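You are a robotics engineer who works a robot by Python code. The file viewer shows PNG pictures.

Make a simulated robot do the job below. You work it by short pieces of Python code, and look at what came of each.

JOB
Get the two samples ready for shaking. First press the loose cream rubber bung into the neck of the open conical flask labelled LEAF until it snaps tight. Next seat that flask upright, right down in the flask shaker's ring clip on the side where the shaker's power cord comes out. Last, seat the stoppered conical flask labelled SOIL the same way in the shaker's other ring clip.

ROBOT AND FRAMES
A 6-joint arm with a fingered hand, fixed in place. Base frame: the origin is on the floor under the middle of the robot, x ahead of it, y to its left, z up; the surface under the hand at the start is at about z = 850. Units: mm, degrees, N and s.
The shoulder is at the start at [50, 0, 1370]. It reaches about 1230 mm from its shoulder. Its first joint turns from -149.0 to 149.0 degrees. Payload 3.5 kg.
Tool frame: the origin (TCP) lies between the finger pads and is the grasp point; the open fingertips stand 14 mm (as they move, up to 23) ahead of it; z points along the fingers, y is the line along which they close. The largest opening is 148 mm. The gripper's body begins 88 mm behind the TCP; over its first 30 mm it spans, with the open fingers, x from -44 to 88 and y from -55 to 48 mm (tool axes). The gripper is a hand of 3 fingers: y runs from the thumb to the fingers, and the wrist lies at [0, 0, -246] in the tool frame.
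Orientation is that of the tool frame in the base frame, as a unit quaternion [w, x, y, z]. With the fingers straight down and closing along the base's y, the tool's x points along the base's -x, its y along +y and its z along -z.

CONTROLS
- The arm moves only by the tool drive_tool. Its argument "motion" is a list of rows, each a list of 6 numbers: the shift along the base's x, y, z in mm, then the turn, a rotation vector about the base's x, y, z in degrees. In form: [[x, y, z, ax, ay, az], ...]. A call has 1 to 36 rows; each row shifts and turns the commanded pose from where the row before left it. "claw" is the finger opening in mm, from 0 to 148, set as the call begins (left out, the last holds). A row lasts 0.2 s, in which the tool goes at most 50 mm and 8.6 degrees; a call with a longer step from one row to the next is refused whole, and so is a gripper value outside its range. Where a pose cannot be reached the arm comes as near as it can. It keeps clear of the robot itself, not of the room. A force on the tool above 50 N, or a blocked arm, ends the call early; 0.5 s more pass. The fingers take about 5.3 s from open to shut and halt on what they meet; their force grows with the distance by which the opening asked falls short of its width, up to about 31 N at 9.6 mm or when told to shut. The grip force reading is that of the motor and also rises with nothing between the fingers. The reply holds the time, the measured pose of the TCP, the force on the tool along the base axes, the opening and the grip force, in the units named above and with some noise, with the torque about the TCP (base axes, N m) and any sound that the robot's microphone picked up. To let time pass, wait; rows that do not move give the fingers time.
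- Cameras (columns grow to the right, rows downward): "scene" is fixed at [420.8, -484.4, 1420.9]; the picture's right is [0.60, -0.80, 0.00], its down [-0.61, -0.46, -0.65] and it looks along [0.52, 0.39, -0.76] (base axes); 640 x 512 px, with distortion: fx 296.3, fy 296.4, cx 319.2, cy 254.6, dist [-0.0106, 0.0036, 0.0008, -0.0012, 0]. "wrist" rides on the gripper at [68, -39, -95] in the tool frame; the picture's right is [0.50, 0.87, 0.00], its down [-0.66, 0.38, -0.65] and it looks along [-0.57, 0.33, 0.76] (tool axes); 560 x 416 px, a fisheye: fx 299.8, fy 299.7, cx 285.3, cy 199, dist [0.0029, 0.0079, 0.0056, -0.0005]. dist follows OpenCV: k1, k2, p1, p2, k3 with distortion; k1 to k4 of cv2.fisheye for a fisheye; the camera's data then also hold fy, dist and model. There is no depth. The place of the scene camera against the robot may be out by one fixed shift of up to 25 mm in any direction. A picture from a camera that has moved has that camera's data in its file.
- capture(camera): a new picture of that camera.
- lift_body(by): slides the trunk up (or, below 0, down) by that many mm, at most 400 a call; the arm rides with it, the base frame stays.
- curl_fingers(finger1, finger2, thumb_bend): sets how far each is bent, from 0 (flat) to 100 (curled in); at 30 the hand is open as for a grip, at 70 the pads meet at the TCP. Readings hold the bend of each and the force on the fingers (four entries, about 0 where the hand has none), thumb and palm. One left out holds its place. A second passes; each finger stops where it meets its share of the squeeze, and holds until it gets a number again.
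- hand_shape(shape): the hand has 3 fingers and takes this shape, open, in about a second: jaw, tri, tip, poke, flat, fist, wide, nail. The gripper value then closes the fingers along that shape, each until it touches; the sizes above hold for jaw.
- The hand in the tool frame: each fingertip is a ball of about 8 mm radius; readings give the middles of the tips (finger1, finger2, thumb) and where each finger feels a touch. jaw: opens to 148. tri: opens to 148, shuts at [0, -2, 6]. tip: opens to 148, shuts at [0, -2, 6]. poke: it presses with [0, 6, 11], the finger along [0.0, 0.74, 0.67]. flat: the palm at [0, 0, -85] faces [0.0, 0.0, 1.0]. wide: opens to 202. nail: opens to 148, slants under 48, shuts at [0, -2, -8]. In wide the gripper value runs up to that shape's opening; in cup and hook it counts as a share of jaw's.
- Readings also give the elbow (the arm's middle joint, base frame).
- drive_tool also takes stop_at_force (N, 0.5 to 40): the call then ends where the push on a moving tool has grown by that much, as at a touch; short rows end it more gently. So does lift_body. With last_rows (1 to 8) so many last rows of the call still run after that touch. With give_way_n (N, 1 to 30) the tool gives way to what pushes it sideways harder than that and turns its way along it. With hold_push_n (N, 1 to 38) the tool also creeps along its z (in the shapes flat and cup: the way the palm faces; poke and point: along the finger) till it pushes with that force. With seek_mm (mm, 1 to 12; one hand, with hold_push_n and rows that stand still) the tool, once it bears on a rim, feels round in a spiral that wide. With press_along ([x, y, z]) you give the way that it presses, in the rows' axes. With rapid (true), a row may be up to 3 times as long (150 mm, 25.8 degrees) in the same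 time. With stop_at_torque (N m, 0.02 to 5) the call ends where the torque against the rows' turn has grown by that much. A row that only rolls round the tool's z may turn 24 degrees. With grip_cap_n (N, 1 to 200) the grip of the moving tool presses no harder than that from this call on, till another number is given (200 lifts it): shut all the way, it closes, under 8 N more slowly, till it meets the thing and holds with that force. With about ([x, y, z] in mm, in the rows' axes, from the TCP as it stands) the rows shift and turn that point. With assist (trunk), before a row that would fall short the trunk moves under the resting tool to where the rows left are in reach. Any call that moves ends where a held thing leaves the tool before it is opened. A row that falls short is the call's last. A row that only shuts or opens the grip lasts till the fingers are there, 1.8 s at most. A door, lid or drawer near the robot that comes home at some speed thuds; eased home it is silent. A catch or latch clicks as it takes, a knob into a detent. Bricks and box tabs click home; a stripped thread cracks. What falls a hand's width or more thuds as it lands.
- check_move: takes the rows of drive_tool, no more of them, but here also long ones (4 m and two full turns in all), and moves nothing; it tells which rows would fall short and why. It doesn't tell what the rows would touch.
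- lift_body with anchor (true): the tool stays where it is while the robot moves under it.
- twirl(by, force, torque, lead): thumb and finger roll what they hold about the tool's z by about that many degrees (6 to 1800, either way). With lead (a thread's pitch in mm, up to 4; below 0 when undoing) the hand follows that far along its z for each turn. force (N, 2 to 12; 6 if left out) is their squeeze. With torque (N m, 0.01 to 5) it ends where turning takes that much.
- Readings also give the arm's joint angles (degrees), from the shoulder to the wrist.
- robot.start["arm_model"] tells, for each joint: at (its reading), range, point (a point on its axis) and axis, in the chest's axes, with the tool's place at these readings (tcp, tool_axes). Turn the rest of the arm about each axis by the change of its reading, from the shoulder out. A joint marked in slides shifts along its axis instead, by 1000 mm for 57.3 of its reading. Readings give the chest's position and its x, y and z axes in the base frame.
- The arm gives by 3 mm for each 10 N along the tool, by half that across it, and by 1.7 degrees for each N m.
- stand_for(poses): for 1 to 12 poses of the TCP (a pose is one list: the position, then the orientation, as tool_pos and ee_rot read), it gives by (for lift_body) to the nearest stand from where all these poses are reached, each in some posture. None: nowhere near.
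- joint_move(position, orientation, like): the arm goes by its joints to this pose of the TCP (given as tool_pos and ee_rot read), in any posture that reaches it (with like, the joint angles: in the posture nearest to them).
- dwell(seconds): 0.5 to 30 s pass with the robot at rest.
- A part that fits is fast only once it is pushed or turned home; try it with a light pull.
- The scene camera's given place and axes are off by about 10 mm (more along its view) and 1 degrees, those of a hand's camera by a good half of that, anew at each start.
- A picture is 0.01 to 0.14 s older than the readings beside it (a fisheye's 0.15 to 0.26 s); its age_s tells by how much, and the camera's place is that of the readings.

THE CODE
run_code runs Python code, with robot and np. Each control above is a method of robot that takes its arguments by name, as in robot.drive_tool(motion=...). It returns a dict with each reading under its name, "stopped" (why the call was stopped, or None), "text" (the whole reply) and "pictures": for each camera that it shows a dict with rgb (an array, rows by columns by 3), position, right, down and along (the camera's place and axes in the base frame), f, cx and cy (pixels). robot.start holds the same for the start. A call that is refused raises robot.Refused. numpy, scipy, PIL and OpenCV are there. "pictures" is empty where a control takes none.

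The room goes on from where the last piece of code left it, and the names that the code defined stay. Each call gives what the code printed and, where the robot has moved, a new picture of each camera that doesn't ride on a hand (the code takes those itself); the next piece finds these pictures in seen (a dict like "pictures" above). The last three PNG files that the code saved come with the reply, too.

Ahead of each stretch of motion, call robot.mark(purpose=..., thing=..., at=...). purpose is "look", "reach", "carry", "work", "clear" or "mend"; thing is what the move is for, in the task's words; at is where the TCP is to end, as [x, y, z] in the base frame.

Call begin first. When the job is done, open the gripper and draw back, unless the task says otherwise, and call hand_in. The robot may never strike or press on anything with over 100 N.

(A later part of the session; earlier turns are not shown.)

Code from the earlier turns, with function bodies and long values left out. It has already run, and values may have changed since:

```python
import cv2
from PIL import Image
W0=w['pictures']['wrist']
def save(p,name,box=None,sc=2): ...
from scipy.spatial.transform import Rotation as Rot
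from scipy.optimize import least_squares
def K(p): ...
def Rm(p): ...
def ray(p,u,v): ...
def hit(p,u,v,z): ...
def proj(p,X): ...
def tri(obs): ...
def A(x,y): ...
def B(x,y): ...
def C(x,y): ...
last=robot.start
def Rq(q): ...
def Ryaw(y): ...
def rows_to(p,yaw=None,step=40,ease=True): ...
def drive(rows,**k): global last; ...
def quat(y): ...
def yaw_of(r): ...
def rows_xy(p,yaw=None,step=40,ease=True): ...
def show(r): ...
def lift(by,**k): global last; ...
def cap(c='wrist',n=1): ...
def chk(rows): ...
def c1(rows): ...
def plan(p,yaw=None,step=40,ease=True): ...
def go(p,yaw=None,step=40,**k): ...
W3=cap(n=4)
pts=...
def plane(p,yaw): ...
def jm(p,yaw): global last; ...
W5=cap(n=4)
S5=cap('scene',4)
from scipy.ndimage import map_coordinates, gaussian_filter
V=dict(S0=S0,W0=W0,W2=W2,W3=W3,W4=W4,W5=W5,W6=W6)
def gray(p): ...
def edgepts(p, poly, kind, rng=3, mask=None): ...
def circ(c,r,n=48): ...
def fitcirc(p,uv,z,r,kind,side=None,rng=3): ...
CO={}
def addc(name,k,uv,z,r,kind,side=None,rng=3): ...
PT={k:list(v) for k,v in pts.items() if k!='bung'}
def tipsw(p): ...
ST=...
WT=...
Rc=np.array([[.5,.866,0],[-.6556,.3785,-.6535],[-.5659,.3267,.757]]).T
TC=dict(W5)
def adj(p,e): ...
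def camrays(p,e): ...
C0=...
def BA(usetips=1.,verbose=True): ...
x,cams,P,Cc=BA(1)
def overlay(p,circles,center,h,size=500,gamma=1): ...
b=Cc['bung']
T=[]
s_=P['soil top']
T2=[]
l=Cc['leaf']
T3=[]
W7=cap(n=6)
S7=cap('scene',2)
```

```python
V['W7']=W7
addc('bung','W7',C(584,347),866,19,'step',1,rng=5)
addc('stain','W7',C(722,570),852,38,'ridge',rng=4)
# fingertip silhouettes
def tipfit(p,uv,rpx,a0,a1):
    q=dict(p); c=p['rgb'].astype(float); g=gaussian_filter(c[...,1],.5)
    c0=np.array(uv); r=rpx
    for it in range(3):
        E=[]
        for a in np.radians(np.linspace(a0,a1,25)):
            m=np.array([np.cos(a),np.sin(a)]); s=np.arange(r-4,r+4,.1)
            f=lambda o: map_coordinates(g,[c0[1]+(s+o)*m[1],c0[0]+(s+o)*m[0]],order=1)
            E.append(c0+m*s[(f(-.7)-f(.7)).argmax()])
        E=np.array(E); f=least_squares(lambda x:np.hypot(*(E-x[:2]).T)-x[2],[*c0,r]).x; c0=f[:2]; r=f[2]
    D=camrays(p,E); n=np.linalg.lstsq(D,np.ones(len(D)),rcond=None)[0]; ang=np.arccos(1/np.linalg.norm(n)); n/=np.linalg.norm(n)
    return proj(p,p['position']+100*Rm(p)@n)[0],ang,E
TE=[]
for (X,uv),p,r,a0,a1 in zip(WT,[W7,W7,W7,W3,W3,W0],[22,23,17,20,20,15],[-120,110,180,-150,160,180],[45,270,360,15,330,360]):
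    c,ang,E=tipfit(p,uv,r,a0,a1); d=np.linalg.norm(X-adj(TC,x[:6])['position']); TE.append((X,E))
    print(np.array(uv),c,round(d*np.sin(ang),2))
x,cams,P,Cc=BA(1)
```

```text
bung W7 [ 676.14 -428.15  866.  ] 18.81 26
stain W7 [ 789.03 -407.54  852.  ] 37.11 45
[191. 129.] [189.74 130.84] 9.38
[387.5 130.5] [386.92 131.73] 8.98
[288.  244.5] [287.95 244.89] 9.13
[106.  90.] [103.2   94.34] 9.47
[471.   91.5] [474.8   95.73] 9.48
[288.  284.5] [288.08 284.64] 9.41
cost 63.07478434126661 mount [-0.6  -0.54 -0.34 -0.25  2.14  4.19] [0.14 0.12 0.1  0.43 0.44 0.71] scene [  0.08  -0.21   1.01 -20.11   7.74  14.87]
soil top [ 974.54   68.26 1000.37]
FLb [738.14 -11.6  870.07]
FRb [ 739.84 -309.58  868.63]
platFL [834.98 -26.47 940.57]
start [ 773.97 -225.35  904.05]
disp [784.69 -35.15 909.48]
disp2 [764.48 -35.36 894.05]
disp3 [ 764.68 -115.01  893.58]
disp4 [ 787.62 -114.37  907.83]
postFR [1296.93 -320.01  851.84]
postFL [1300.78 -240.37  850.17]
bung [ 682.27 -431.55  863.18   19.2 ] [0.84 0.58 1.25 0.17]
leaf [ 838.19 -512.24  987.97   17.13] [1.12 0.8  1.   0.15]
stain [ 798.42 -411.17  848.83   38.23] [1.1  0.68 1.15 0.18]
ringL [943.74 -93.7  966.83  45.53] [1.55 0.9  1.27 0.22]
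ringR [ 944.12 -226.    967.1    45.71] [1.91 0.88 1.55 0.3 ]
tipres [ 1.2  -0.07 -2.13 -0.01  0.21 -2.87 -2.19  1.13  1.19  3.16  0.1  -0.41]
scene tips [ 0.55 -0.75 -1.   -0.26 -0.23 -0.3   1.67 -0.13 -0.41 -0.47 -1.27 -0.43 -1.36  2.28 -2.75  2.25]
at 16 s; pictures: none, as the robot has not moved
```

```python
WT0=list(WT)
uvs=[(189.74,130.84),(386.92,131.73),(287.95,244.89),(103.2,94.34),(474.8,95.73),(288.08,284.64)]
def tipX(X,dr,dz):
    X=np.array(X,float); r=np.hypot(*X[:2]); return np.r_[X[:2]*(1+dr/r),X[2]+dz]
def rs(y):
    return np.concatenate([proj(adj(TC,y[:6]),tipX(X,y[6+i//3],y[8]*(i//3)))[0]-uv for i,((X,_),uv) in enumerate(zip(WT0,uvs))]+[(y[:3]-x[:3])/.15*.6,[y[8]/2]])
f=least_squares(rs,np.r_[x[:6],0,0,0]); print(f.x,f.fun)
WT=[(tipX(X,f.x[6+i//3],f.x[8]*(i//3)),uv) for i,((X,_),uv) in enumerate(zip(WT0,uvs))]
x,cams,P,Cc=BA(1.5)
_=BA(.01)
```

```text
[       -0.68        -0.61        -0.27      8830.32    659708.15 -10399601.76   3687491.38   6956777.22        -0.  ] [ 0.13  0.14  0.39  0.39 -0.07 -0.05 -0.02 -0.51 -0.5  -0.23 -0.12  0.41 -0.35 -0.27  0.31 -0.  ]
cost 5105.612797608002 mount [-0.41 -0.62 -0.15 -1.28  0.44  2.04] [0.14 0.11 0.11 1.27 1.27 1.83] scene [ -0.13  -0.27   1.3  -20.29   7.19  13.73]
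soil top [ 971.02   64.77 1000.95]
FLb [734.82 -14.03 872.08]
FRb [ 735.69 -310.6   870.31]
platFL [831.47 -29.14 941.81]
start [ 770.17 -226.97  905.3 ]
disp [781.24 -37.62 911.05]
disp2 [761.07 -37.77 895.76]
disp3 [ 761.05 -117.04  895.23]
disp4 [ 783.94 -116.48  909.34]
postFR [1289.7  -322.63  852.08]
postFL [1293.74 -243.43  850.43]
bung [ 678.09 -431.83  864.79   19.07] [1.78 1.22 2.13 0.17]
leaf [ 834.03 -513.03  988.03   17.05] [2.08 1.45 1.91 0.15]
stain [ 793.79 -411.94  850.05   37.97] [2.04 1.36 2.07 0.19]
ringL [939.74 -96.4  967.51  45.29] [2.36 1.87 2.06 0.24]
ringR [ 939.83 -228.15  967.55   45.45] [2.63 1.72 2.25 0.31]
tipres [-577.96 -229.97  586.15 -232.06   -1.57  211.4  -490.35 -189.12  497.5  -192.9    -0.73  171.66]
scene tips [ 0.95 -0.37 -1.04 -0.3   0.02 -0.33  2.07 -0.3  -0.04 -1.08 -0.96 -1.74 -1.07  1.28 -2.59  0.99]
cost 74.5587443020624 mount [-0.65 -0.49 -0.34  0.16 -0.07  3.38] [0.14 0.14 0.15 1.37 1.27 1.99] scene [  0.02  -0.4    1.1  -19.45   7.92  15.1 ]
soil top [ 971.44   67.84 1000.61]
FLb [735.68 -11.79 870.72]
FRb [ 737.64 -308.87  868.67]
platFL [832.28 -26.62 940.88]
start [ 771.64 -224.89  903.99]
disp [782.12 -35.27 909.89]
disp2 [761.99 -35.48 894.5 ]
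disp3 [ 762.26 -114.87  893.88]
disp4 [ 785.11 -114.24  908.08]
postFR [1291.45 -318.96  853.05]
postFL [1295.31 -239.74  851.34]
bung [ 680.3  -430.58  862.94   19.15] [1.93 1.33 2.28 0.17]
leaf [ 836.1  -511.2   987.47   17.1 ] [2.28 1.7  2.03 0.15]
stain [ 796.21 -410.19  848.73   38.15] [2.17 1.6  2.21 0.19]
ringL [940.88 -93.61 966.94  45.43] [2.4  2.31 2.23 0.24]
ringR [ 941.57 -225.58  966.86   45.62] [2.71 2.15 2.42 0.32]
tipres [-579.94 -232.61  587.36 -228.6    -2.88  210.1  -492.32 -191.74  498.68 -189.45   -2.04  170.37]
scene tips [ 1.34 -0.77 -0.43 -0.42  0.34 -0.52  2.19 -0.44  0.08 -0.95 -0.56 -1.04 -0.78  1.69 -2.01  1.56]
at 16 s; pictures: none, as the robot has not moved
```

```python
def rs(y):
    return np.concatenate([(proj(adj(TC,y[:6]),tipX(X,y[6+i//3],y[8+i//3]))[0]-uv)/.5 for i,((X,_),uv) in enumerate(zip(WT0,uvs))]+[(y[:3]-[-.65,-.49,-.34])/.15,(y[3:6]-[.16,-.07,3.38])/[1.4,1.3,2],y[6:]/1.5])
f=least_squares(rs,np.r_[-.6,-.5,-.3,0,0,3,0,0,0,0]); print(f.x,f.fun)
WT=[(tipX(X,f.x[6+i//3],f.x[8+i//3]),uv) for i,((X,_),uv) in enumerate(zip(WT0,uvs))]
x,cams,P,Cc=BA(1.5)
```

```text
[-0.8  -0.67 -0.25 -0.    0.66  4.2   0.87  0.53  0.04  0.24] [ 0.45  0.07  1.19  0.65  1.   -0.93 -1.51 -1.72 -2.55  0.87  0.81  1.57 -1.03 -1.22  0.6  -0.12  0.56  0.41  0.58  0.35  0.03  0.16]
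cost 58.95033183412163 mount [-0.7  -0.6  -0.28 -0.13  0.88  4.06] [0.13 0.12 0.09 0.34 0.35 0.46] scene [  0.08  -0.2    1.09 -20.53   8.11  14.87]
soil top [ 973.96   67.58 1000.58]
FLb [737.76 -11.86 870.07]
FRb [ 739.15 -309.56  868.34]
platFL [834.42 -26.89 940.6 ]
start [ 773.33 -225.46  903.74]
disp [784.19 -35.47 909.47]
disp2 [764.02 -35.65 894.02]
disp3 [ 764.16 -115.22  893.46]
disp4 [ 787.06 -114.62  907.7 ]
postFR [1295.17 -320.67  852.64]
postFL [1299.14 -241.18  850.94]
bung [ 681.52 -431.37  862.7    19.19] [0.75 0.53 1.1  0.17]
leaf [ 837.22 -512.26  987.64   17.14] [1.03 0.73 0.85 0.15]
stain [ 797.65 -411.16  848.55   38.23] [1.01 0.62 0.99 0.18]
ringL [942.98 -94.2  966.94  45.53] [1.46 0.8  1.15 0.22]
ringR [ 943.26 -226.37  967.08   45.7 ] [1.85 0.79 1.45 0.3 ]
tipres [ 0.3  -0.01  0.38  0.43  0.31 -0.39 -0.56 -1.   -1.66  0.64  0.16  0.92]
scene tips [ 0.6  -0.73 -1.02 -0.31 -0.15 -0.39  1.82 -0.28 -0.19 -0.76 -0.92 -0.93 -1.1   1.87 -2.5   1.78]
at 16 s; pictures: none, as the robot has not moved
```

```python
lift(-2.5,stop_at_force=3)
Z=[0.]*6
show(drive([Z],claw=20))
W8=cap(n=4); save(W8,'c.png')
```

```text
clock: 16.9 | tool_pos: [680.9, -431.9, 864.5] | ee_rot: [0.001, 0.38, 0.925, 0.002] | ft_force: [0.3, -0.3, 8.8] | moment: [0.01, 0.03, -0.01] | width: 69.8 | gripper_force: 0.1 | bend: [51.0, 51.0, 51.0] | finger forces: [3.2, 2.1, 0.0, 0.0, 2.6, 0.0] | fingertips: [[37.1, 21.3, 6.3], [-37.4, 21.5, 6.5], [0.3, -43.1, 6.1]] | touch: [[37.5, 20.4, 15.0], [-37.8, 20.6, 15.0], [-0.1, -46.1, 14.9]] | joint angles: [34.4, 0.0, 9.5, 9.1, 0.2, -90.0, -79.7] | stopped: the force on the tool changed by as much as was asked; the commanded pose is now the measured one
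clock: 18.7 | tool_pos: [682.6, -431.9, 865.1] | ee_rot: [0.001, 0.38, 0.925, 0.002] | ft_force: [0.5, 0.2, -0.2] | mean force: [-0.97, -1.11, 8.13] | moment: [-0.01, 0.0, -0.03] | width: 36.4 | gripper_force: 30.9 | bend: [62.0, 62.0, 60.0] | finger forces: [26.9, 27.3, 0.0, 0.0, 26.8, 0.0] | fingertips: [[20.5, 9.9, 4.0], [-20.8, 10.5, 5.2], [0.8, -23.4, 3.9]] | touch: [[17.7, 8.2, 3.8], [-17.2, 9.2, 5.2], [-1.4, -18.2, 5.7]] | joint angles: [34.4, 0.0, 9.5, 9.1, 0.2, -90.0, -79.6]
at 19 s; pictures: scene, c.png
```

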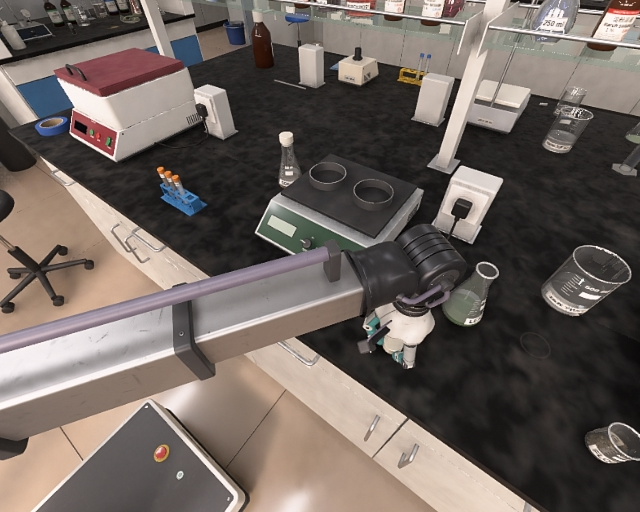

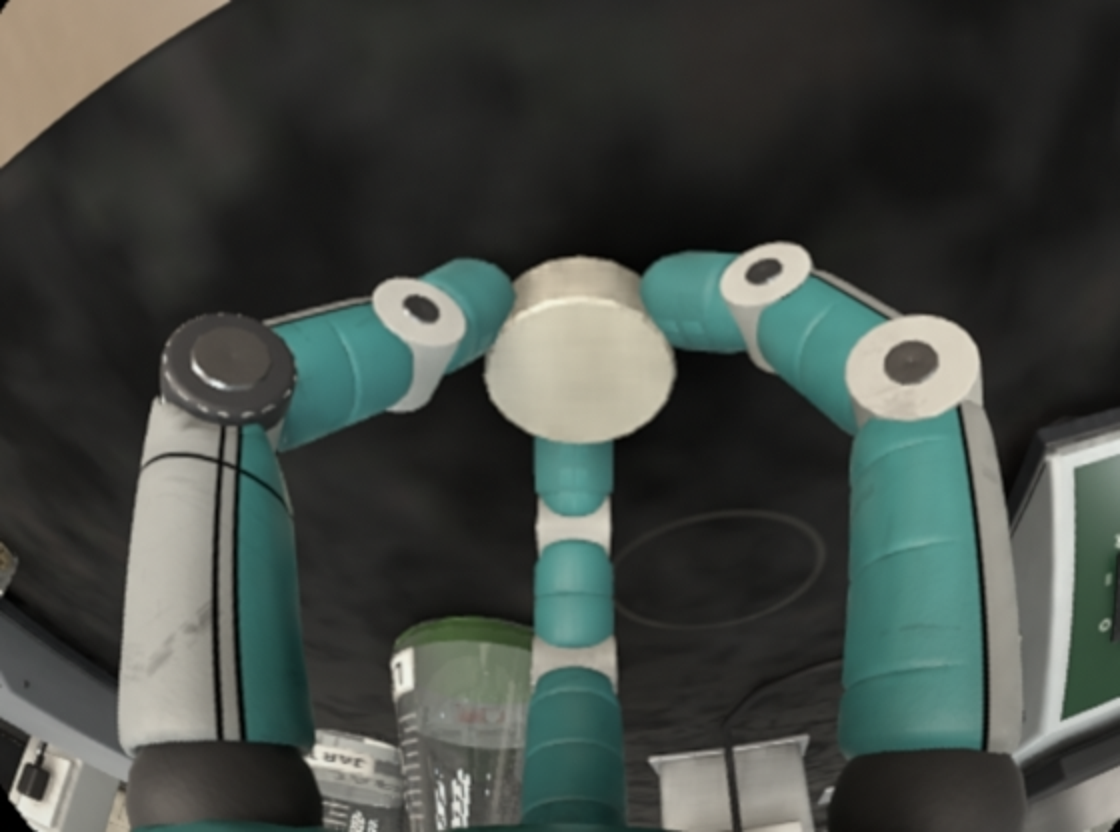

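```python
robot.mark(purpose='carry',thing='cream rubber bung',at=[837.5,-512.3,1005])
lift(180)
W9=cap(n=4); S9=cap('scene',4)
save(W9,'a.png')
if last['gripper_force']>10 and last['width']>30:
    jm([837.5,-512.3],-45)
    W10=cap(n=6); S10=cap('scene',4)
    save(W10,'c.png'); save(S10,'b.png',(420,190,560,340),6)
```

```text
clock: 21.4 | tool_pos: [682.6, -431.6, 1040.4] | ee_rot: [0.001, 0.38, 0.925, 0.002] | ft_force: [-0.4, -0.7, 0.5] | moment: [-0.02, -0.01, 0.0] | width: 13.4 | gripper_force: 30.6 | bend: [72.0, 72.0, 67.0] | finger forces: [0.1, 0.0, 0.0, 0.0, 0.1, 0.1] | fingertips: [[5.3, 3.1, 1.0], [-6.6, 3.1, 0.5], [0.4, -8.4, 2.2]] | joint angles: [34.4, 0.0, 9.5, 9.1, 0.2, -90.0, -79.7] | heard: thud | stopped: the held thing left the tool; the commanded pose is now the measured one
at 22 s; pictures: scene, a.png
```

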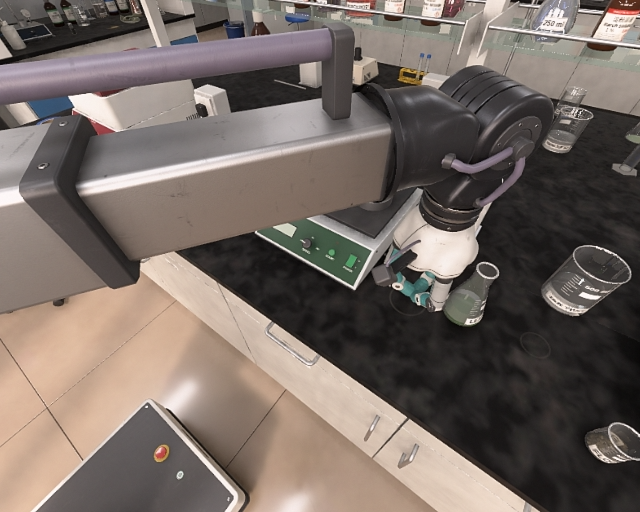

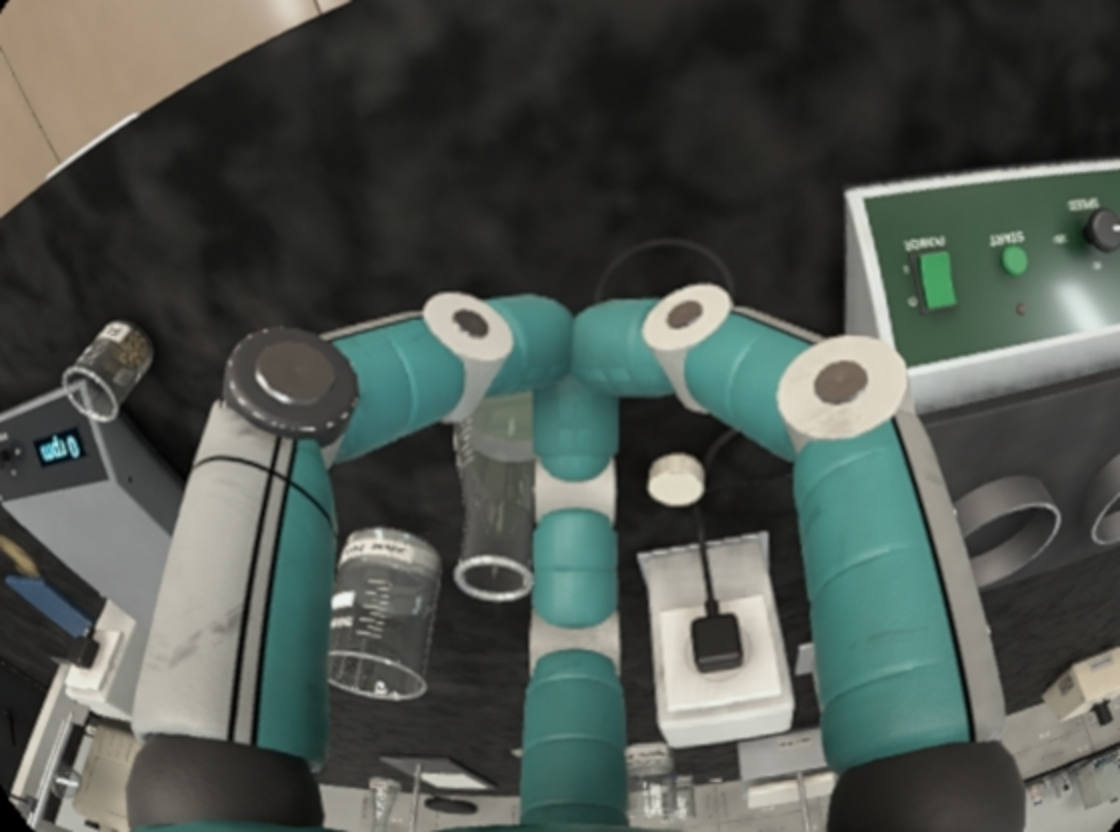

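```python
W9=cap(n=8); w9=adj(W9,x[:6])
e,c,r=fitcirc(w9,C(677,487),864,19.2,'step',1); print(c,r,np.hypot(c[0]-50,c[1]))
e,c2,r=fitcirc(w9,C(495,578),987.6,17.1,'ridge'); print(c2,r)
Image.fromarray(np.hstack([overlay(w9,[],c,25,600,1),overlay(w9,[(c,19.2),(c-[0,0,15],19.2)],c,70,600,.5)])).save('a.png')
for uv in (C(638,553),C(769,532)): print('socket base',hit(w9,*uv,852))
for uv in (A(725,720),A(800,738),A(880,757),A(960,735),A(1015,690)): print('cord',hit(cams['S0'],*uv,853))
for uv in (C(742,432),C(715,447),C(705,465)): print('cord w',hit(w9,*uv,853))
print('plug',tri([(cams['W5'],*C(695,570)),(cams['W6'],*C(722,778)),(cams['W3'],*C(252,540)),(w9,*C(717,663))]))
print('socket top',tri([(cams['W5'],*C(655,660)),(cams['W4'],*C(272,633)),(w9,*C(668,746))]))
```

```text
[ 944.92 -426.1   864.  ] 18.87774732988825 991.1845789923035
[ 836.97 -513.4   987.6 ] 17.183840320703734
socket base [1035.16 -470.95  852.  ]
socket base [1038.58 -358.72  852.  ]
cord [ 881.13 -309.68  853.  ]
cord [ 891.95 -344.6   853.  ]
cord [ 903.36 -380.98  853.  ]
cord [ 938.58 -406.66  853.  ]
cord [ 982.12 -417.42  853.  ]
cord w [ 909.91 -375.83  853.  ]
cord w [ 919.62 -395.64  853.  ]
cord w [ 936.42 -404.44  853.  ]
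plug (array([1020.86, -416.89,  966.69]), [1.615771965423086, 0.8696757552910981, 1.256144824889001, 1.5649301163037166])
socket top (array([1108.33, -466.1 , 1002.44]), [2.288064598728362, 2.8705014329305536, 0.8662368925798751])
at 22 s; pictures: a.png
```

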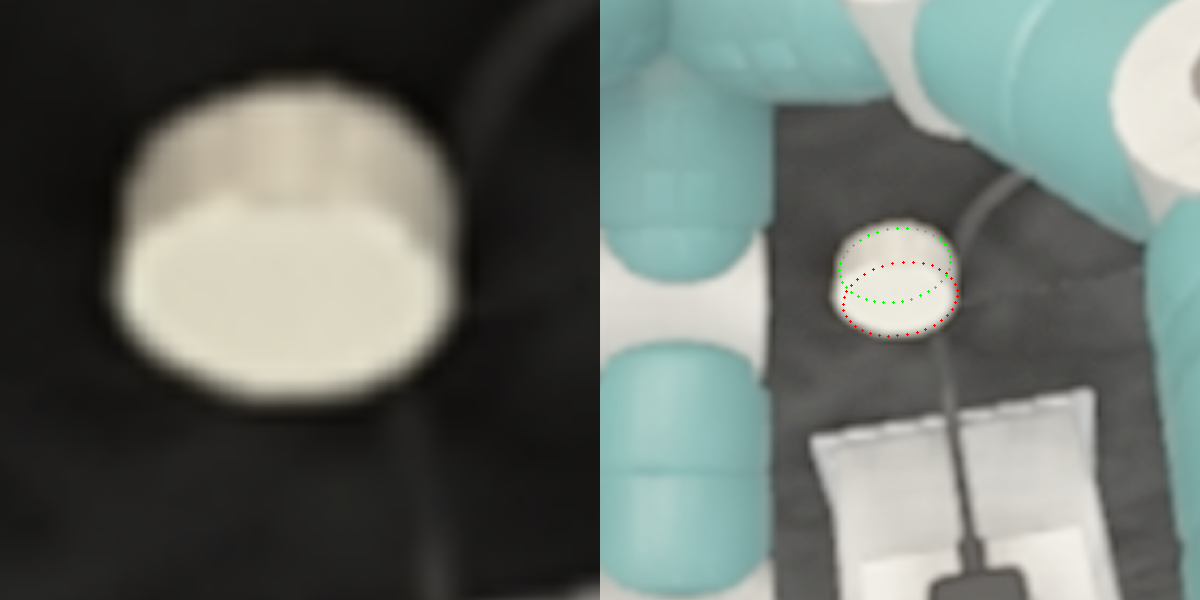

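```python
tc=adj(TC,x[:6])
def hx(uv,xx):
    d=ray(tc,*uv); return tc['position']+d*(xx-tc['position'][0])/d[0]
for n,uv,xx in (('mid70',C(155,352),13),('dist70',C(333,270),10),('mid148',C(130,350),13),('dist148',C(176,206),10),('mid36',C(229,358),13),('dist36',C(421,308),10),('outer70',C(85,400),2),('prox70',C(95,620),3),('base70',C(130,780),3)): print(n,hx(uv,xx))
for yaw in (-90,-45,0,30):
    print(yaw,plane([943,-427],yaw),plane([948,-429],yaw))
save(S7,'a.png',(330,260,500,400),6); save(S5,'b.png',(350,130,520,310),6)
```

```text
mid70 [ 13.   -61.67 -47.95]
dist70 [ 10.   -49.11 -15.99]
mid148 [ 13.   -64.36 -49.22]
dist148 [ 10.   -77.2  -16.99]
mid36 [ 13.   -53.66 -44.16]
dist36 [ 10.   -34.04 -15.8 ]
outer70 [  2.   -70.75 -50.46]
prox70 [  3.   -55.61 -74.94]
base70 [  3.   -46.97 -88.24]
-90 None None
-45 None None
0 None None
30 None None
at 22 s; pictures: scene, a.png, b.png
```

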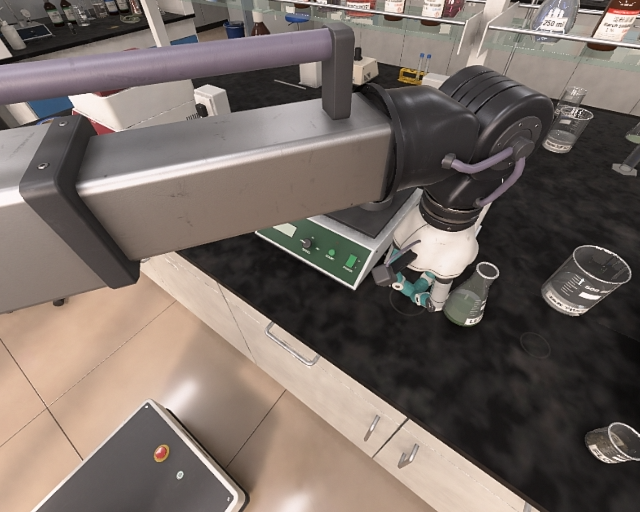

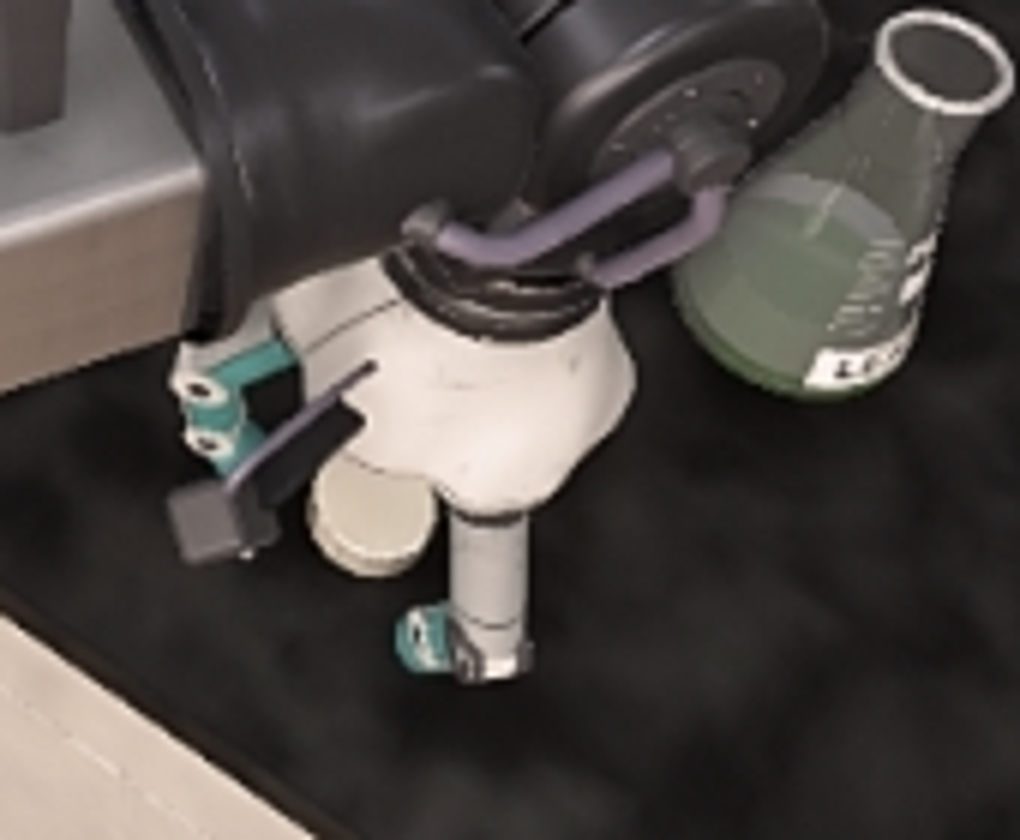

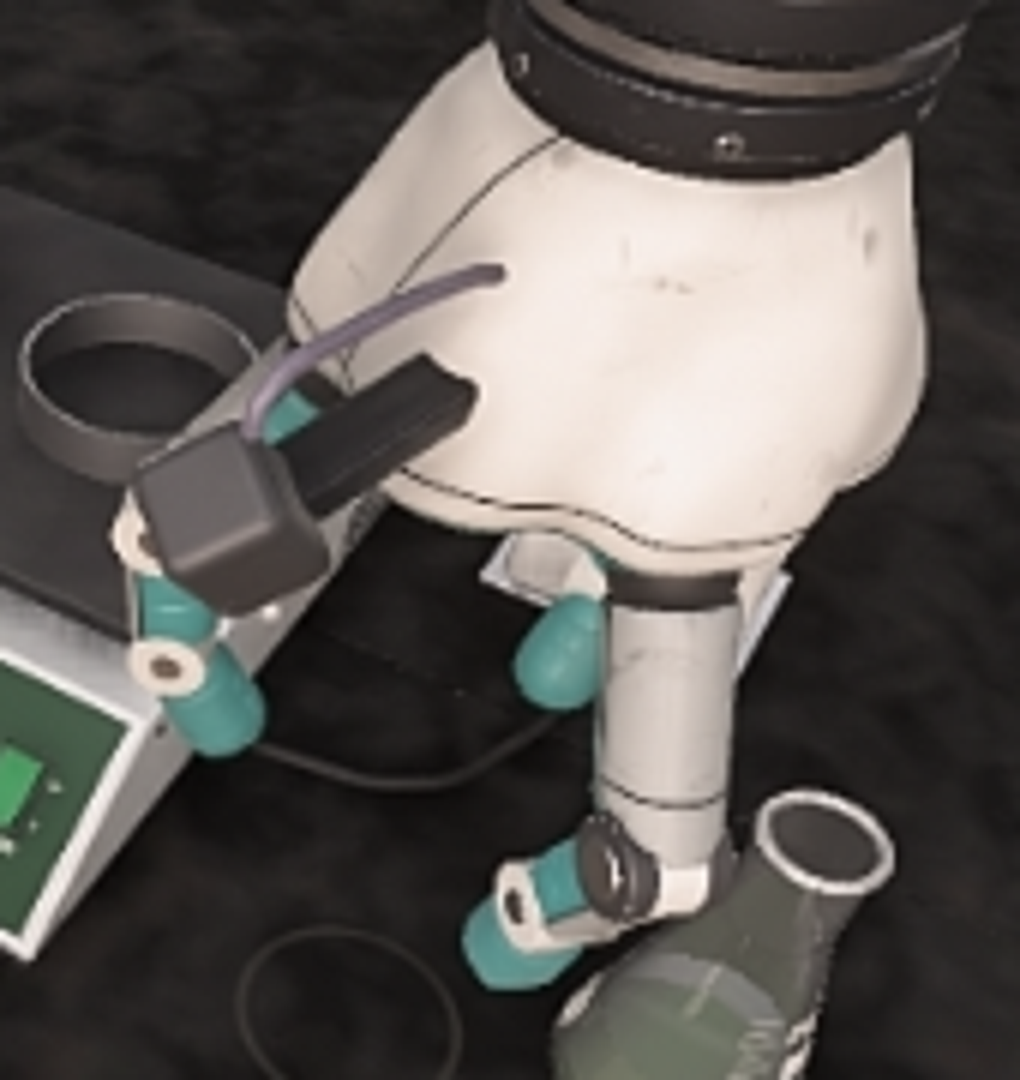

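```python
print(W9['position'],chk([Z]))
def sf(p,q): return robot.stand_for(poses=[[float(v) for v in p]+list(q)])['text'].strip()
def zs(p,yaw,z0): return [z for z in np.arange(z0-10,z0+10,.5) if sf([p[0],p[1],z],quat(yaw)) in('by: 0.0','by: -0.0')]
u=np.array([893,-427.]);u/=np.linalg.norm(u)
for d in (800,930,950,960,970,975,980,985,990,995): print(d,zs(np.array([50,0])+u*d,-45,1042))
```

```text
[ 606.7 -412.9 1137. ] every row is in reach
fingertips at the last pose, as now bent (base frame): [[680.0, -427.0, 1042.0], [687.0, -434.0, 1042.0], [677.0, -437.0, 1041.0]]
800 [np.float64(1040.5), np.float64(1041.0), np.float64(1041.5), np.float64(1042.0), np.float64(1042.5), np.float64(1043.0)]
930 []
950 []
960 []
970 []
975 []
980 []
985 []
990 []
995 []
at 22 s; pictures: scene
```

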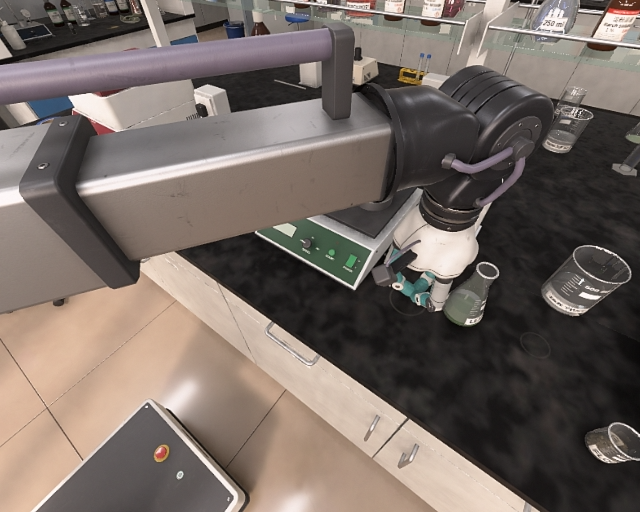

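```python
def plane(p=None,yaw=None):
    z0=last['tool_pos'][2]; ok=[z for z in np.arange(z0-6,z0+6,.25) if sf([675,-425,z],quat(-45)) in('by: 0.0','by: -0.0')]
    return (ok[0]+ok[-1])/2
def jm(p,yaw,lean=0):
    global last
    z=plane(); a=np.arctan2(p[1],p[0]-50); R=Rot.from_rotvec(np.radians(lean)*np.array([np.sin(a),-np.cos(a),0]))*Ryaw(yaw); q=R.as_quat()
    z+=245.6*(1-np.cos(np.radians(lean)))
    last=robot.joint_move(position=[float(p[0]),float(p[1]),float(z)],orientation=[float(q[3]),float(q[0]),float(q[1]),float(q[2])],like=list(last['joint angles'])); show(last); return last
print(chk(rows_xy([942,-426.5],-90)))
robot.mark(purpose='mend',thing='cream rubber bung',at=[943,-427,865])
show(drive([[5,0,0,0,0,-1]],claw=58))
try:
    jm([942,-426.5],-90)
    W10=cap(n=6); S10=cap('scene',4); save(W10,'c.png')
except robot.Refused as e: print('refused',e)
```

```text
every row is in reach
fingertips at the last pose, as now bent (base frame): [[944.0, -422.0, 1042.0], [944.0, -432.0, 1042.0], [935.0, -427.0, 1041.0]]
clock: 22.3 | tool_pos: [688.1, -431.3, 1041.5] | ee_rot: [0.0, 0.387, 0.922, 0.002] | ft_force: [-0.6, -0.1, -0.4] | moment: [-0.02, 0.01, 0.0] | width: 44.9 | gripper_force: 0.1 | bend: [58.0, 58.0, 58.0] | finger forces: [0.1, 0.1, 0.1, 0.0, 0.0, 0.0] | fingertips: [[26.5, 15.9, 5.8], [-26.2, 14.9, 5.7], [0.2, -30.5, 6.0]] | joint angles: [34.2, 0.0, 9.7, 9.2, 0.2, -90.0, -78.4]
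clock: 24.4 | tool_pos: [941.6, -426.3, 1041.5] | ee_rot: [0.0, 0.706, 0.708, 0.0] | ft_force: [0.4, 0.0, -0.3] | moment: [0.02, 0.0, 0.03] | width: 58.3 | gripper_force: 0.1 | bend: [55.0, 54.0, 54.0] | finger forces: [0.0, 0.1, 0.1, 0.0, 0.0, 0.0] | fingertips: [[32.5, 17.8, 6.0], [-32.1, 18.0, 5.7], [0.3, -37.1, 5.4]] | joint angles: [25.6, 0.0, 15.9, 15.5, 0.1, -90.0, -25.7]
at 24 s; pictures: scene, c.png
```

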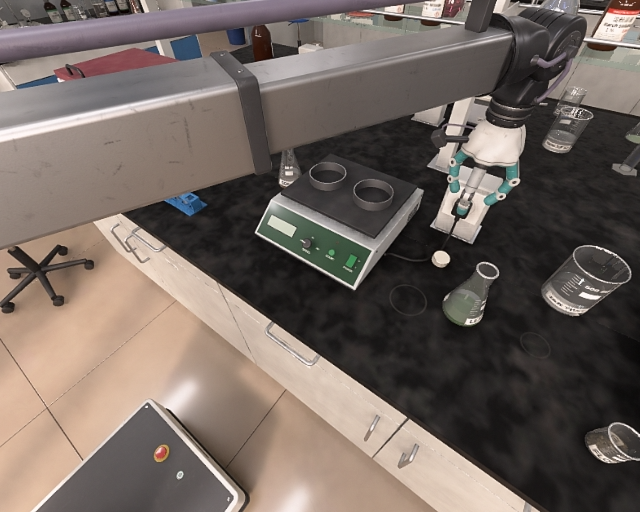

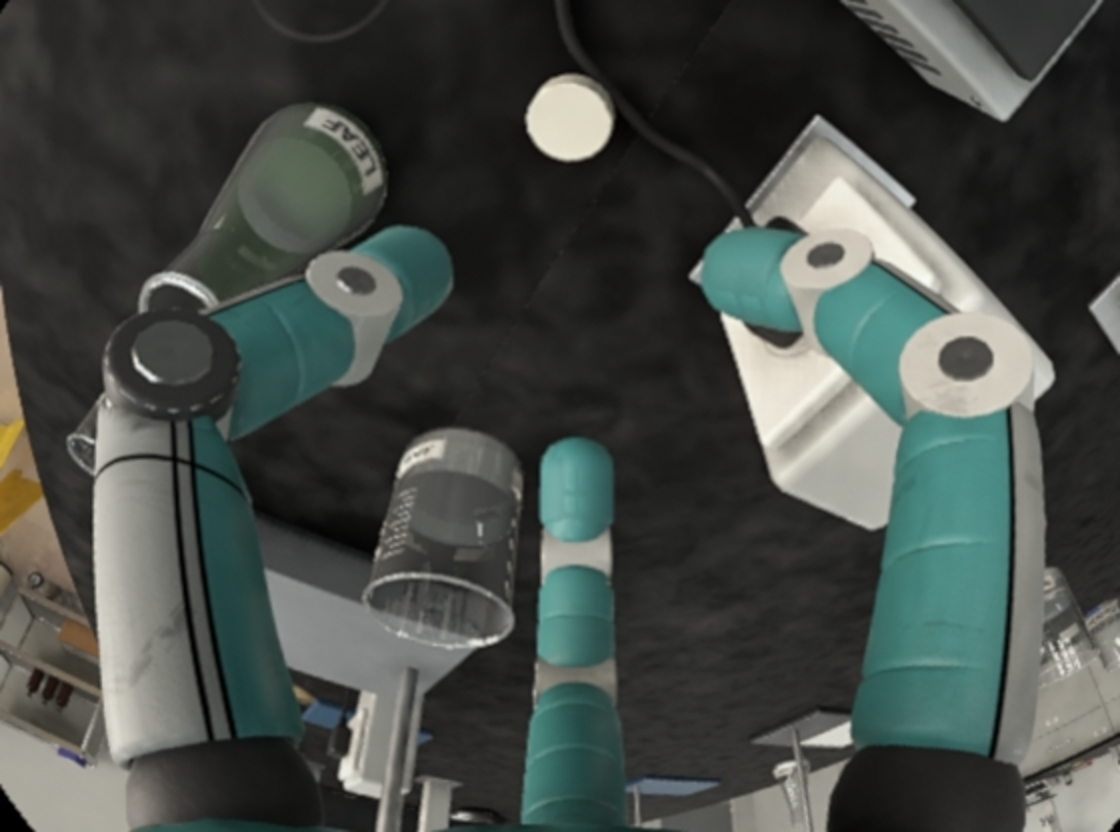

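```python
V['W9']=W9; V['W10']=W10
Skeep=V['S0']; V['S0']=S10
addc('bung2','S0',(441,257),880,19,'step',1); V['S0']=Skeep
addc('bung2','W9',C(677,487),866,19,'step',1)
addc('bung2','W10',C(570,120),866,19,'step',1)
addc('leaf','W9',C(495,578),987,17,'ridge')
C0['bung2']=[943,-427,864,19]
PT['start']+=[('W9',C(1016,262))]; PT['FRb']+=[('W9',C(846,190))]
PT['sockL']=[('W9',C(769,532)),('W10',C(818,114)),('W5',C(743,464)),('W6',C(780,623))]
x,cams,P,Cc=BA(1.5)
def ortho(p,c,z,h=100,sc=4,gamma=.5):
    n=int(2*h*sc); jj,ii=np.meshgrid(np.arange(n),np.arange(n))
    X=np.stack([c[0]+(jj-n/2)/sc,c[1]-(ii-n/2)/sc,0*ii+z],-1).reshape(-1,3); uv=proj(p,X).reshape(n,n,2).astype(np.float32)
    t=cv2.remap(p['rgb'],uv[...,0],uv[...,1],cv2.INTER_CUBIC); t=(255*(t/255.)**gamma).astype(np.uint8)
    for k in range(-h,h+1,20):
        for m in range(-h,h+1,20): cv2.circle(t,(int(n/2+k*sc),int(n/2+m*sc)),2,(255,0,0),-1)
    return t
b2=Cc['bung2']
Image.fromarray(np.hstack([ortho(cams['W10'],b2,852,80),ortho(adj(S10,x[6:12]),b2,852,80)])).save('a.png')
save(S10,'b.png',(400,230,480,285),12)
```

```text
bung2 S0 [ 960.28 -445.22  880.  ] 18.91 26
bung2 W9 [ 936.04 -420.13  866.  ] 18.59 26
bung2 W10 [ 938.25 -420.09  866.  ] 19.32 27
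leaf W9 [ 832.2  -509.63  987.  ] 16.85 48
cost 76.44142463760227 mount [-0.7  -0.68 -0.28  0.07  0.89  3.99] [0.13 0.11 0.09 0.32 0.34 0.45] scene [  0.14  -0.18   1.11 -20.47   8.88  14.76]
soil top [ 974.44   67.32 1000.54]
FLb [737.98 -12.05 870.01]
FRb [ 739.08 -309.93  868.33]
platFL [834.67 -27.14 940.58]
start [ 773.42 -225.73  904.04]
disp [784.42 -35.69 909.44]
disp2 [764.24 -35.87 893.98]
disp3 [ 764.35 -115.47  893.43]
disp4 [ 787.33 -114.88  907.64]
postFR [1295.56 -321.66  852.67]
postFL [1300.12 -242.09  850.7 ]
sockL [1039.13 -359.35  850.01]
bung [ 681.28 -431.57  863.02   19.16] [0.69 0.48 1.07 0.16]
leaf [ 836.57 -512.77  987.9    17.06] [0.96 0.63 0.82 0.13]
stain [ 797.42 -411.59  848.75   38.22] [0.93 0.53 0.96 0.17]
ringL [943.11 -94.59 967.06  45.54] [1.4  0.76 1.14 0.22]
ringR [ 943.28 -226.78  967.25   45.71] [1.8  0.73 1.43 0.3 ]
bung2 [ 938.11 -426.43  868.23   18.97] [0.98 0.72 1.44 0.28]
tipres [ 0.3   0.05  0.26  0.41  0.35 -0.42 -0.44 -0.85 -1.75  0.56  0.26  0.88]
scene tips [ 0.51 -0.75 -1.12 -0.27 -0.26 -0.44  1.7  -0.42 -0.33 -0.99 -1.08 -1.34 -1.26  1.56 -2.69  1.46]
at 24 s; pictures: a.png, b.png
```

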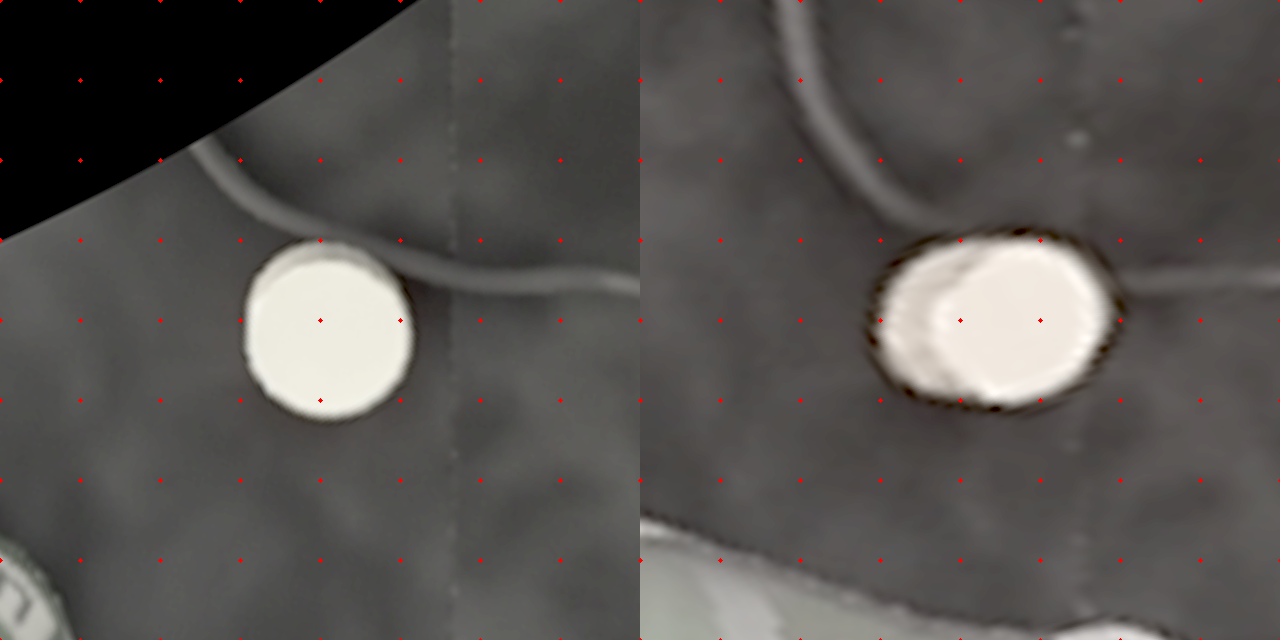

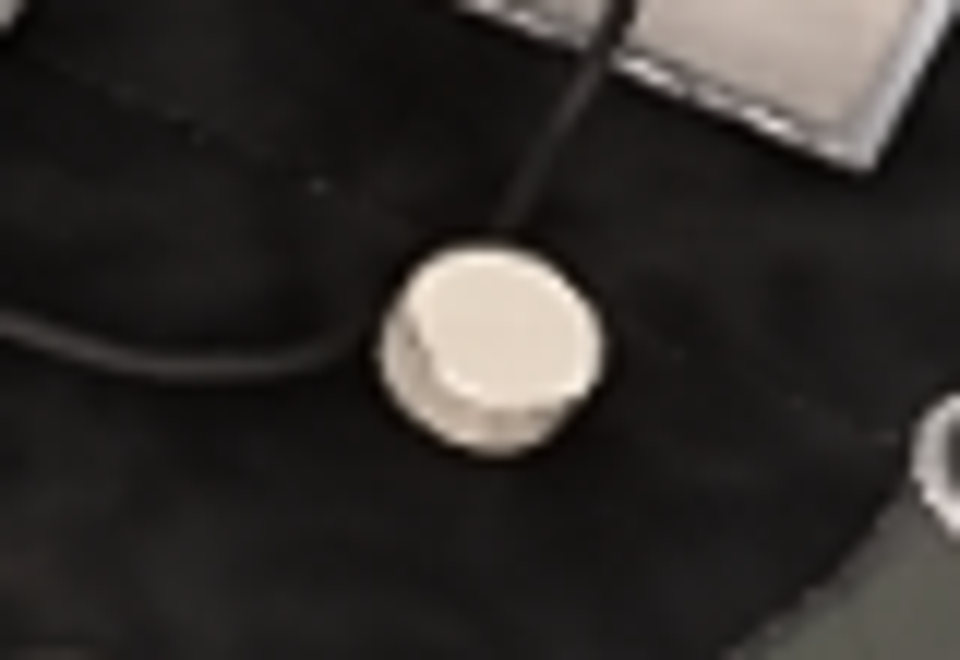

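```python
lift(-145)
W11=cap(n=6); S11=cap('scene',4); save(W11,'c.png')
V['W11']=W11
w=adj(W11,x[:6]); uv=proj(w,Cc['bung2'][:3])[0]
addc('bung2','W11',uv,868,19,'step',1,rng=6)
x,cams,P,Cc=BA(1.5)
b2=Cc['bung2']
Image.fromarray(np.hstack([overlay(cams[k],[(b2[:3],b2[3]),(b2[:3]-[0,0,15],b2[3])],b2[:3],h,600,.6) for k,h in (('W11',70),('W9',25))])).save('a.png')
```

```text
clock: 26.7 | tool_pos: [941.6, -426.0, 896.7] | ee_rot: [-0.001, 0.706, 0.708, -0.001] | ft_force: [0.6, -0.4, -0.2] | moment: [0.01, -0.03, 0.02] | width: 58.3 | gripper_force: 0.1 | bend: [55.0, 54.0, 54.0] | finger forces: [0.1, 0.0, 0.0, 0.0, 0.0, 0.0] | fingertips: [[32.5, 17.8, 6.0], [-32.1, 18.0, 5.7], [0.3, -37.1, 5.4]] | joint angles: [25.6, 0.0, 15.9, 15.5, 0.0, -90.1, -25.7]
bung2 W11 [ 935.71 -420.01  868.  ] 19.4 25
cost 84.12554748214876 mount [-0.59 -0.64 -0.3   0.03  1.12  4.02] [0.12 0.1  0.09 0.32 0.33 0.46] scene [  0.07  -0.3    1.13 -19.52   8.4   15.13]
soil top [ 973.66   67.4  1000.06]
FLb [737.23 -12.09 870.14]
FRb [ 738.51 -309.72  868.51]
platFL [834.01 -27.06 940.43]
start [ 772.86 -225.58  904.09]
disp [783.74 -35.66 909.41]
disp2 [763.55 -35.85 894.01]
disp3 [ 763.7  -115.4   893.49]
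disp4 [ 786.68 -114.79  907.66]
postFR [1293.97 -320.94  852.06]
postFL [1298.45 -241.5   850.1 ]
sockL [1038.56 -358.72  849.38]
bung [ 680.88 -431.31  863.31   19.12] [0.66 0.46 1.06 0.16]
leaf [ 836.39 -512.37  987.56   17.02] [0.96 0.61 0.81 0.13]
stain [ 796.83 -411.24  848.82   38.12] [0.9  0.51 0.96 0.16]
ringL [942.47 -94.39 966.68  45.46] [1.37 0.74 1.13 0.21]
ringR [ 942.76 -226.49  966.85   45.64] [1.78 0.71 1.42 0.3 ]
bung2 [ 937.32 -425.79  867.61   19.13] [0.68 0.67 1.25 0.23]
tipres [ 0.25 -0.06  0.16  0.4   0.21 -0.3  -0.43 -1.04 -1.91  0.58  0.09  1.1 ]
scene tips [ 0.59 -0.71 -1.06 -0.34 -0.27 -0.47  1.62 -0.43 -0.43 -0.99 -1.09 -1.23 -1.3   1.58 -2.6   1.44]
at 27 s; pictures: scene, c.png, a.png
```

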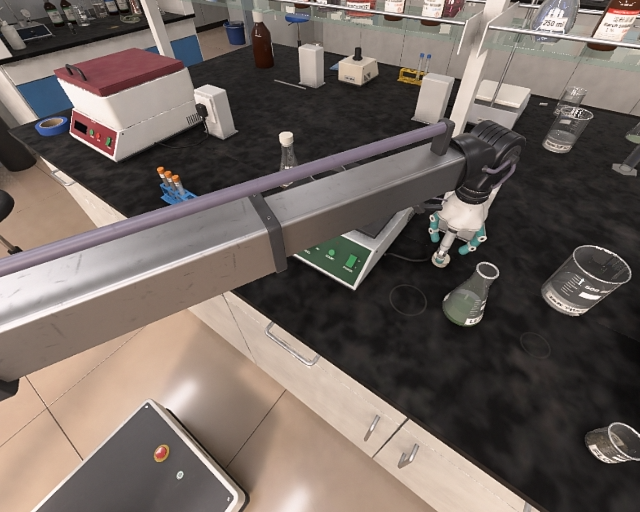

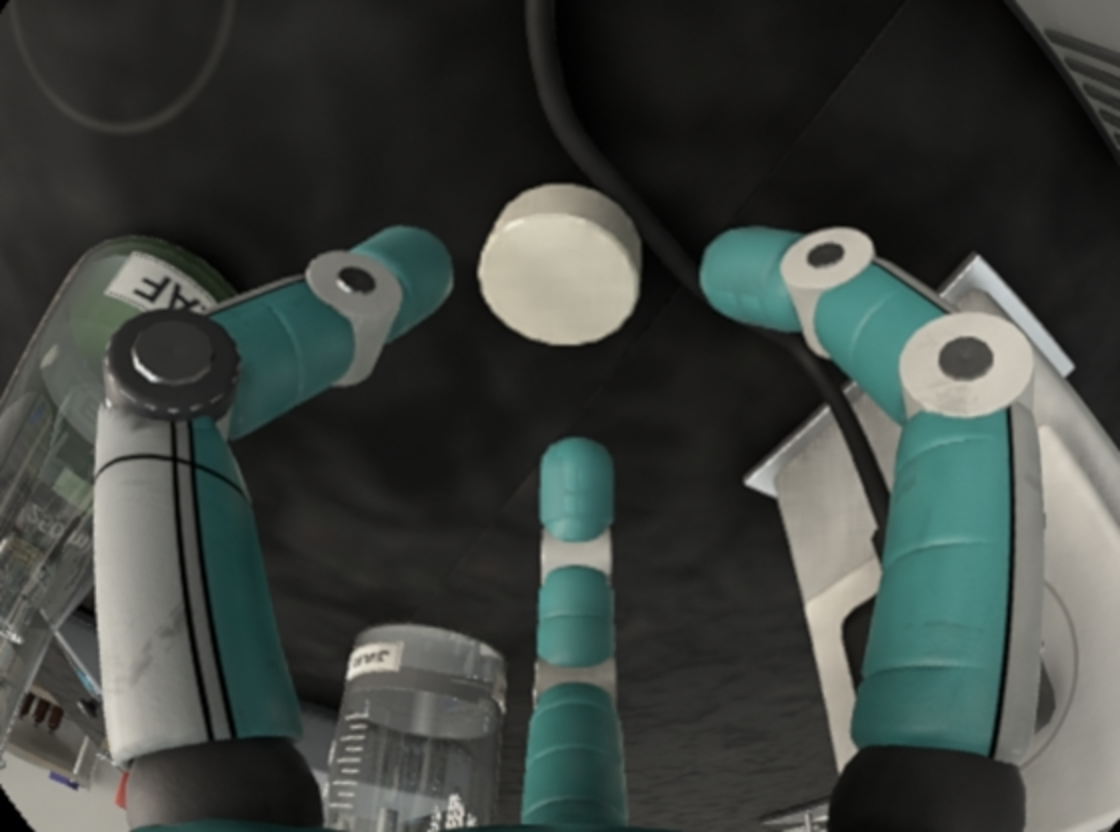

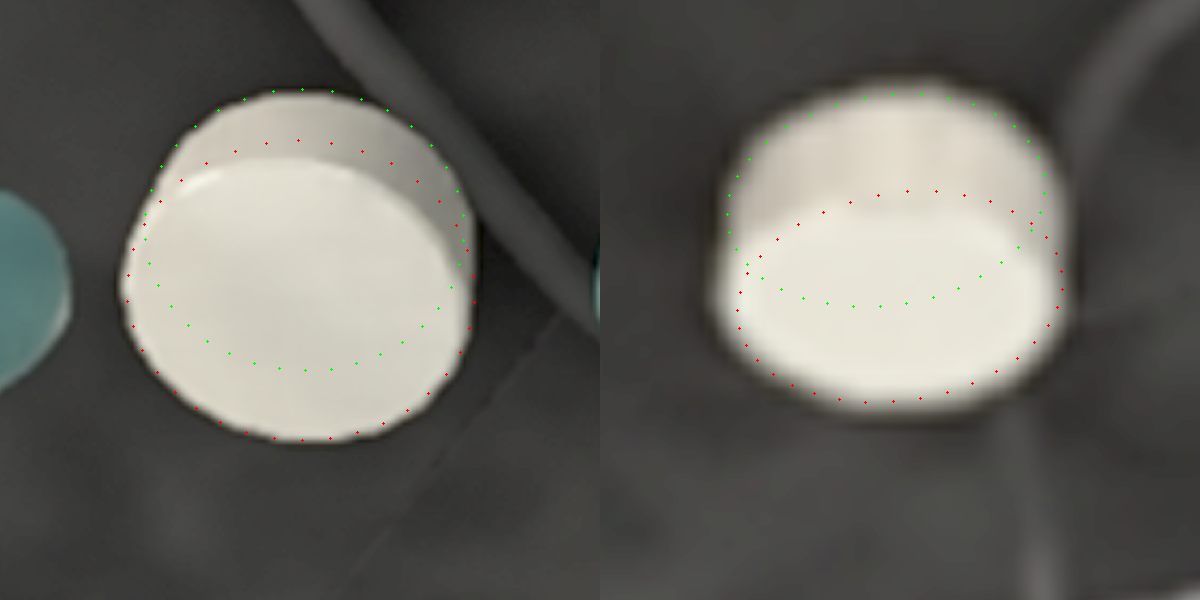

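```python
from scipy.spatial import ConvexHull
def cyl(y,n=72):
    R=Rot.from_rotvec(np.radians([y[3],y[4],0])); c=np.array(y[:3])
    return c+R.apply(circ([0,0,0],y[5],n)), c+R.apply(circ([0,0,-y[6]],y[5],n))
def sil(p,y):
    a,b=cyl(y); q=proj(p,np.vstack([a,b])); h=ConvexHull(q); return q[h.vertices],h.equations
def outline(p,uv,thr=90):
    g=gray(p); n,l=cv2.connectedComponents((g>thr).astype(np.uint8)); m=(l==l[int(uv[1]),int(uv[0])]).astype(np.uint8)
    c=max(cv2.findContours(m,cv2.RETR_EXTERNAL,cv2.CHAIN_APPROX_NONE)[0],key=len)[:,0].astype(float)
    from scipy.ndimage import gaussian_filter1d
    c=gaussian_filter1d(c,2,axis=0,mode='wrap'); c=c[np.linspace(0,len(c),50,endpoint=False).astype(int)]
    return edgepts(p,c,'step',2.5)
def fitcyl(views,y0):
    E=[outline(p,proj(p,y0[:3])[0]) for p in views]
    def rs(y):
        r=[]
        for i,(p,e) in enumerate(zip(views,E)):
            eq=sil(p,y)[1]; e2=e+y[7+2*i:9+2*i]; r.append((e2@eq[:,:2].T+eq[:,2]).max(1)/.4)
        return np.concatenate(r+[y[7:]/1.0])
    f=least_squares(rs,np.r_[y0,np.zeros(2*len(views))],diff_step=None); print(f.x,np.std(f.fun)); return f.x
y2=fitcyl([cams['W9'],cams['W10'],cams['W11'],adj(S10,x[6:12])],np.r_[b2[:3],0,0,19.1,15])
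nn=Rot.from_rotvec(np.radians([y2[3],y2[4],0])).apply([0,0,1]); print('normal',nn,np.degrees(np.arccos(nn[2])),np.degrees(np.arctan2(nn[1],nn[0])),'lowest',cyl(y2)[1][:,2].min(),cyl(y2)[1][:,2].max())
y1=fitcyl([cams[k] for k in ('W3','W5','W6','W7','S0')],np.r_[Cc['bung'][:3],0,0,19.1,15])
```

```text
[ 939.05 -428.05  865.17    0.41    5.15   18.58   18.89   -1.86   -1.73    0.15    0.89    1.5    -0.81    0.22    1.06] 2.5418942775792708
normal [ 0.09 -0.01  1.  ] 5.163678715650356 -4.523613245706968 lowest 844.6800069699675 848.0246907004056
[ 680.5  -431.32  864.29   -0.39    0.94   18.99   14.73    0.03    0.32    0.04   -0.1    -0.34   -0.11   -0.42    0.3     0.11   -0.04] 1.2690646876211187
at 27 s; pictures: none, as the robot has not moved
```

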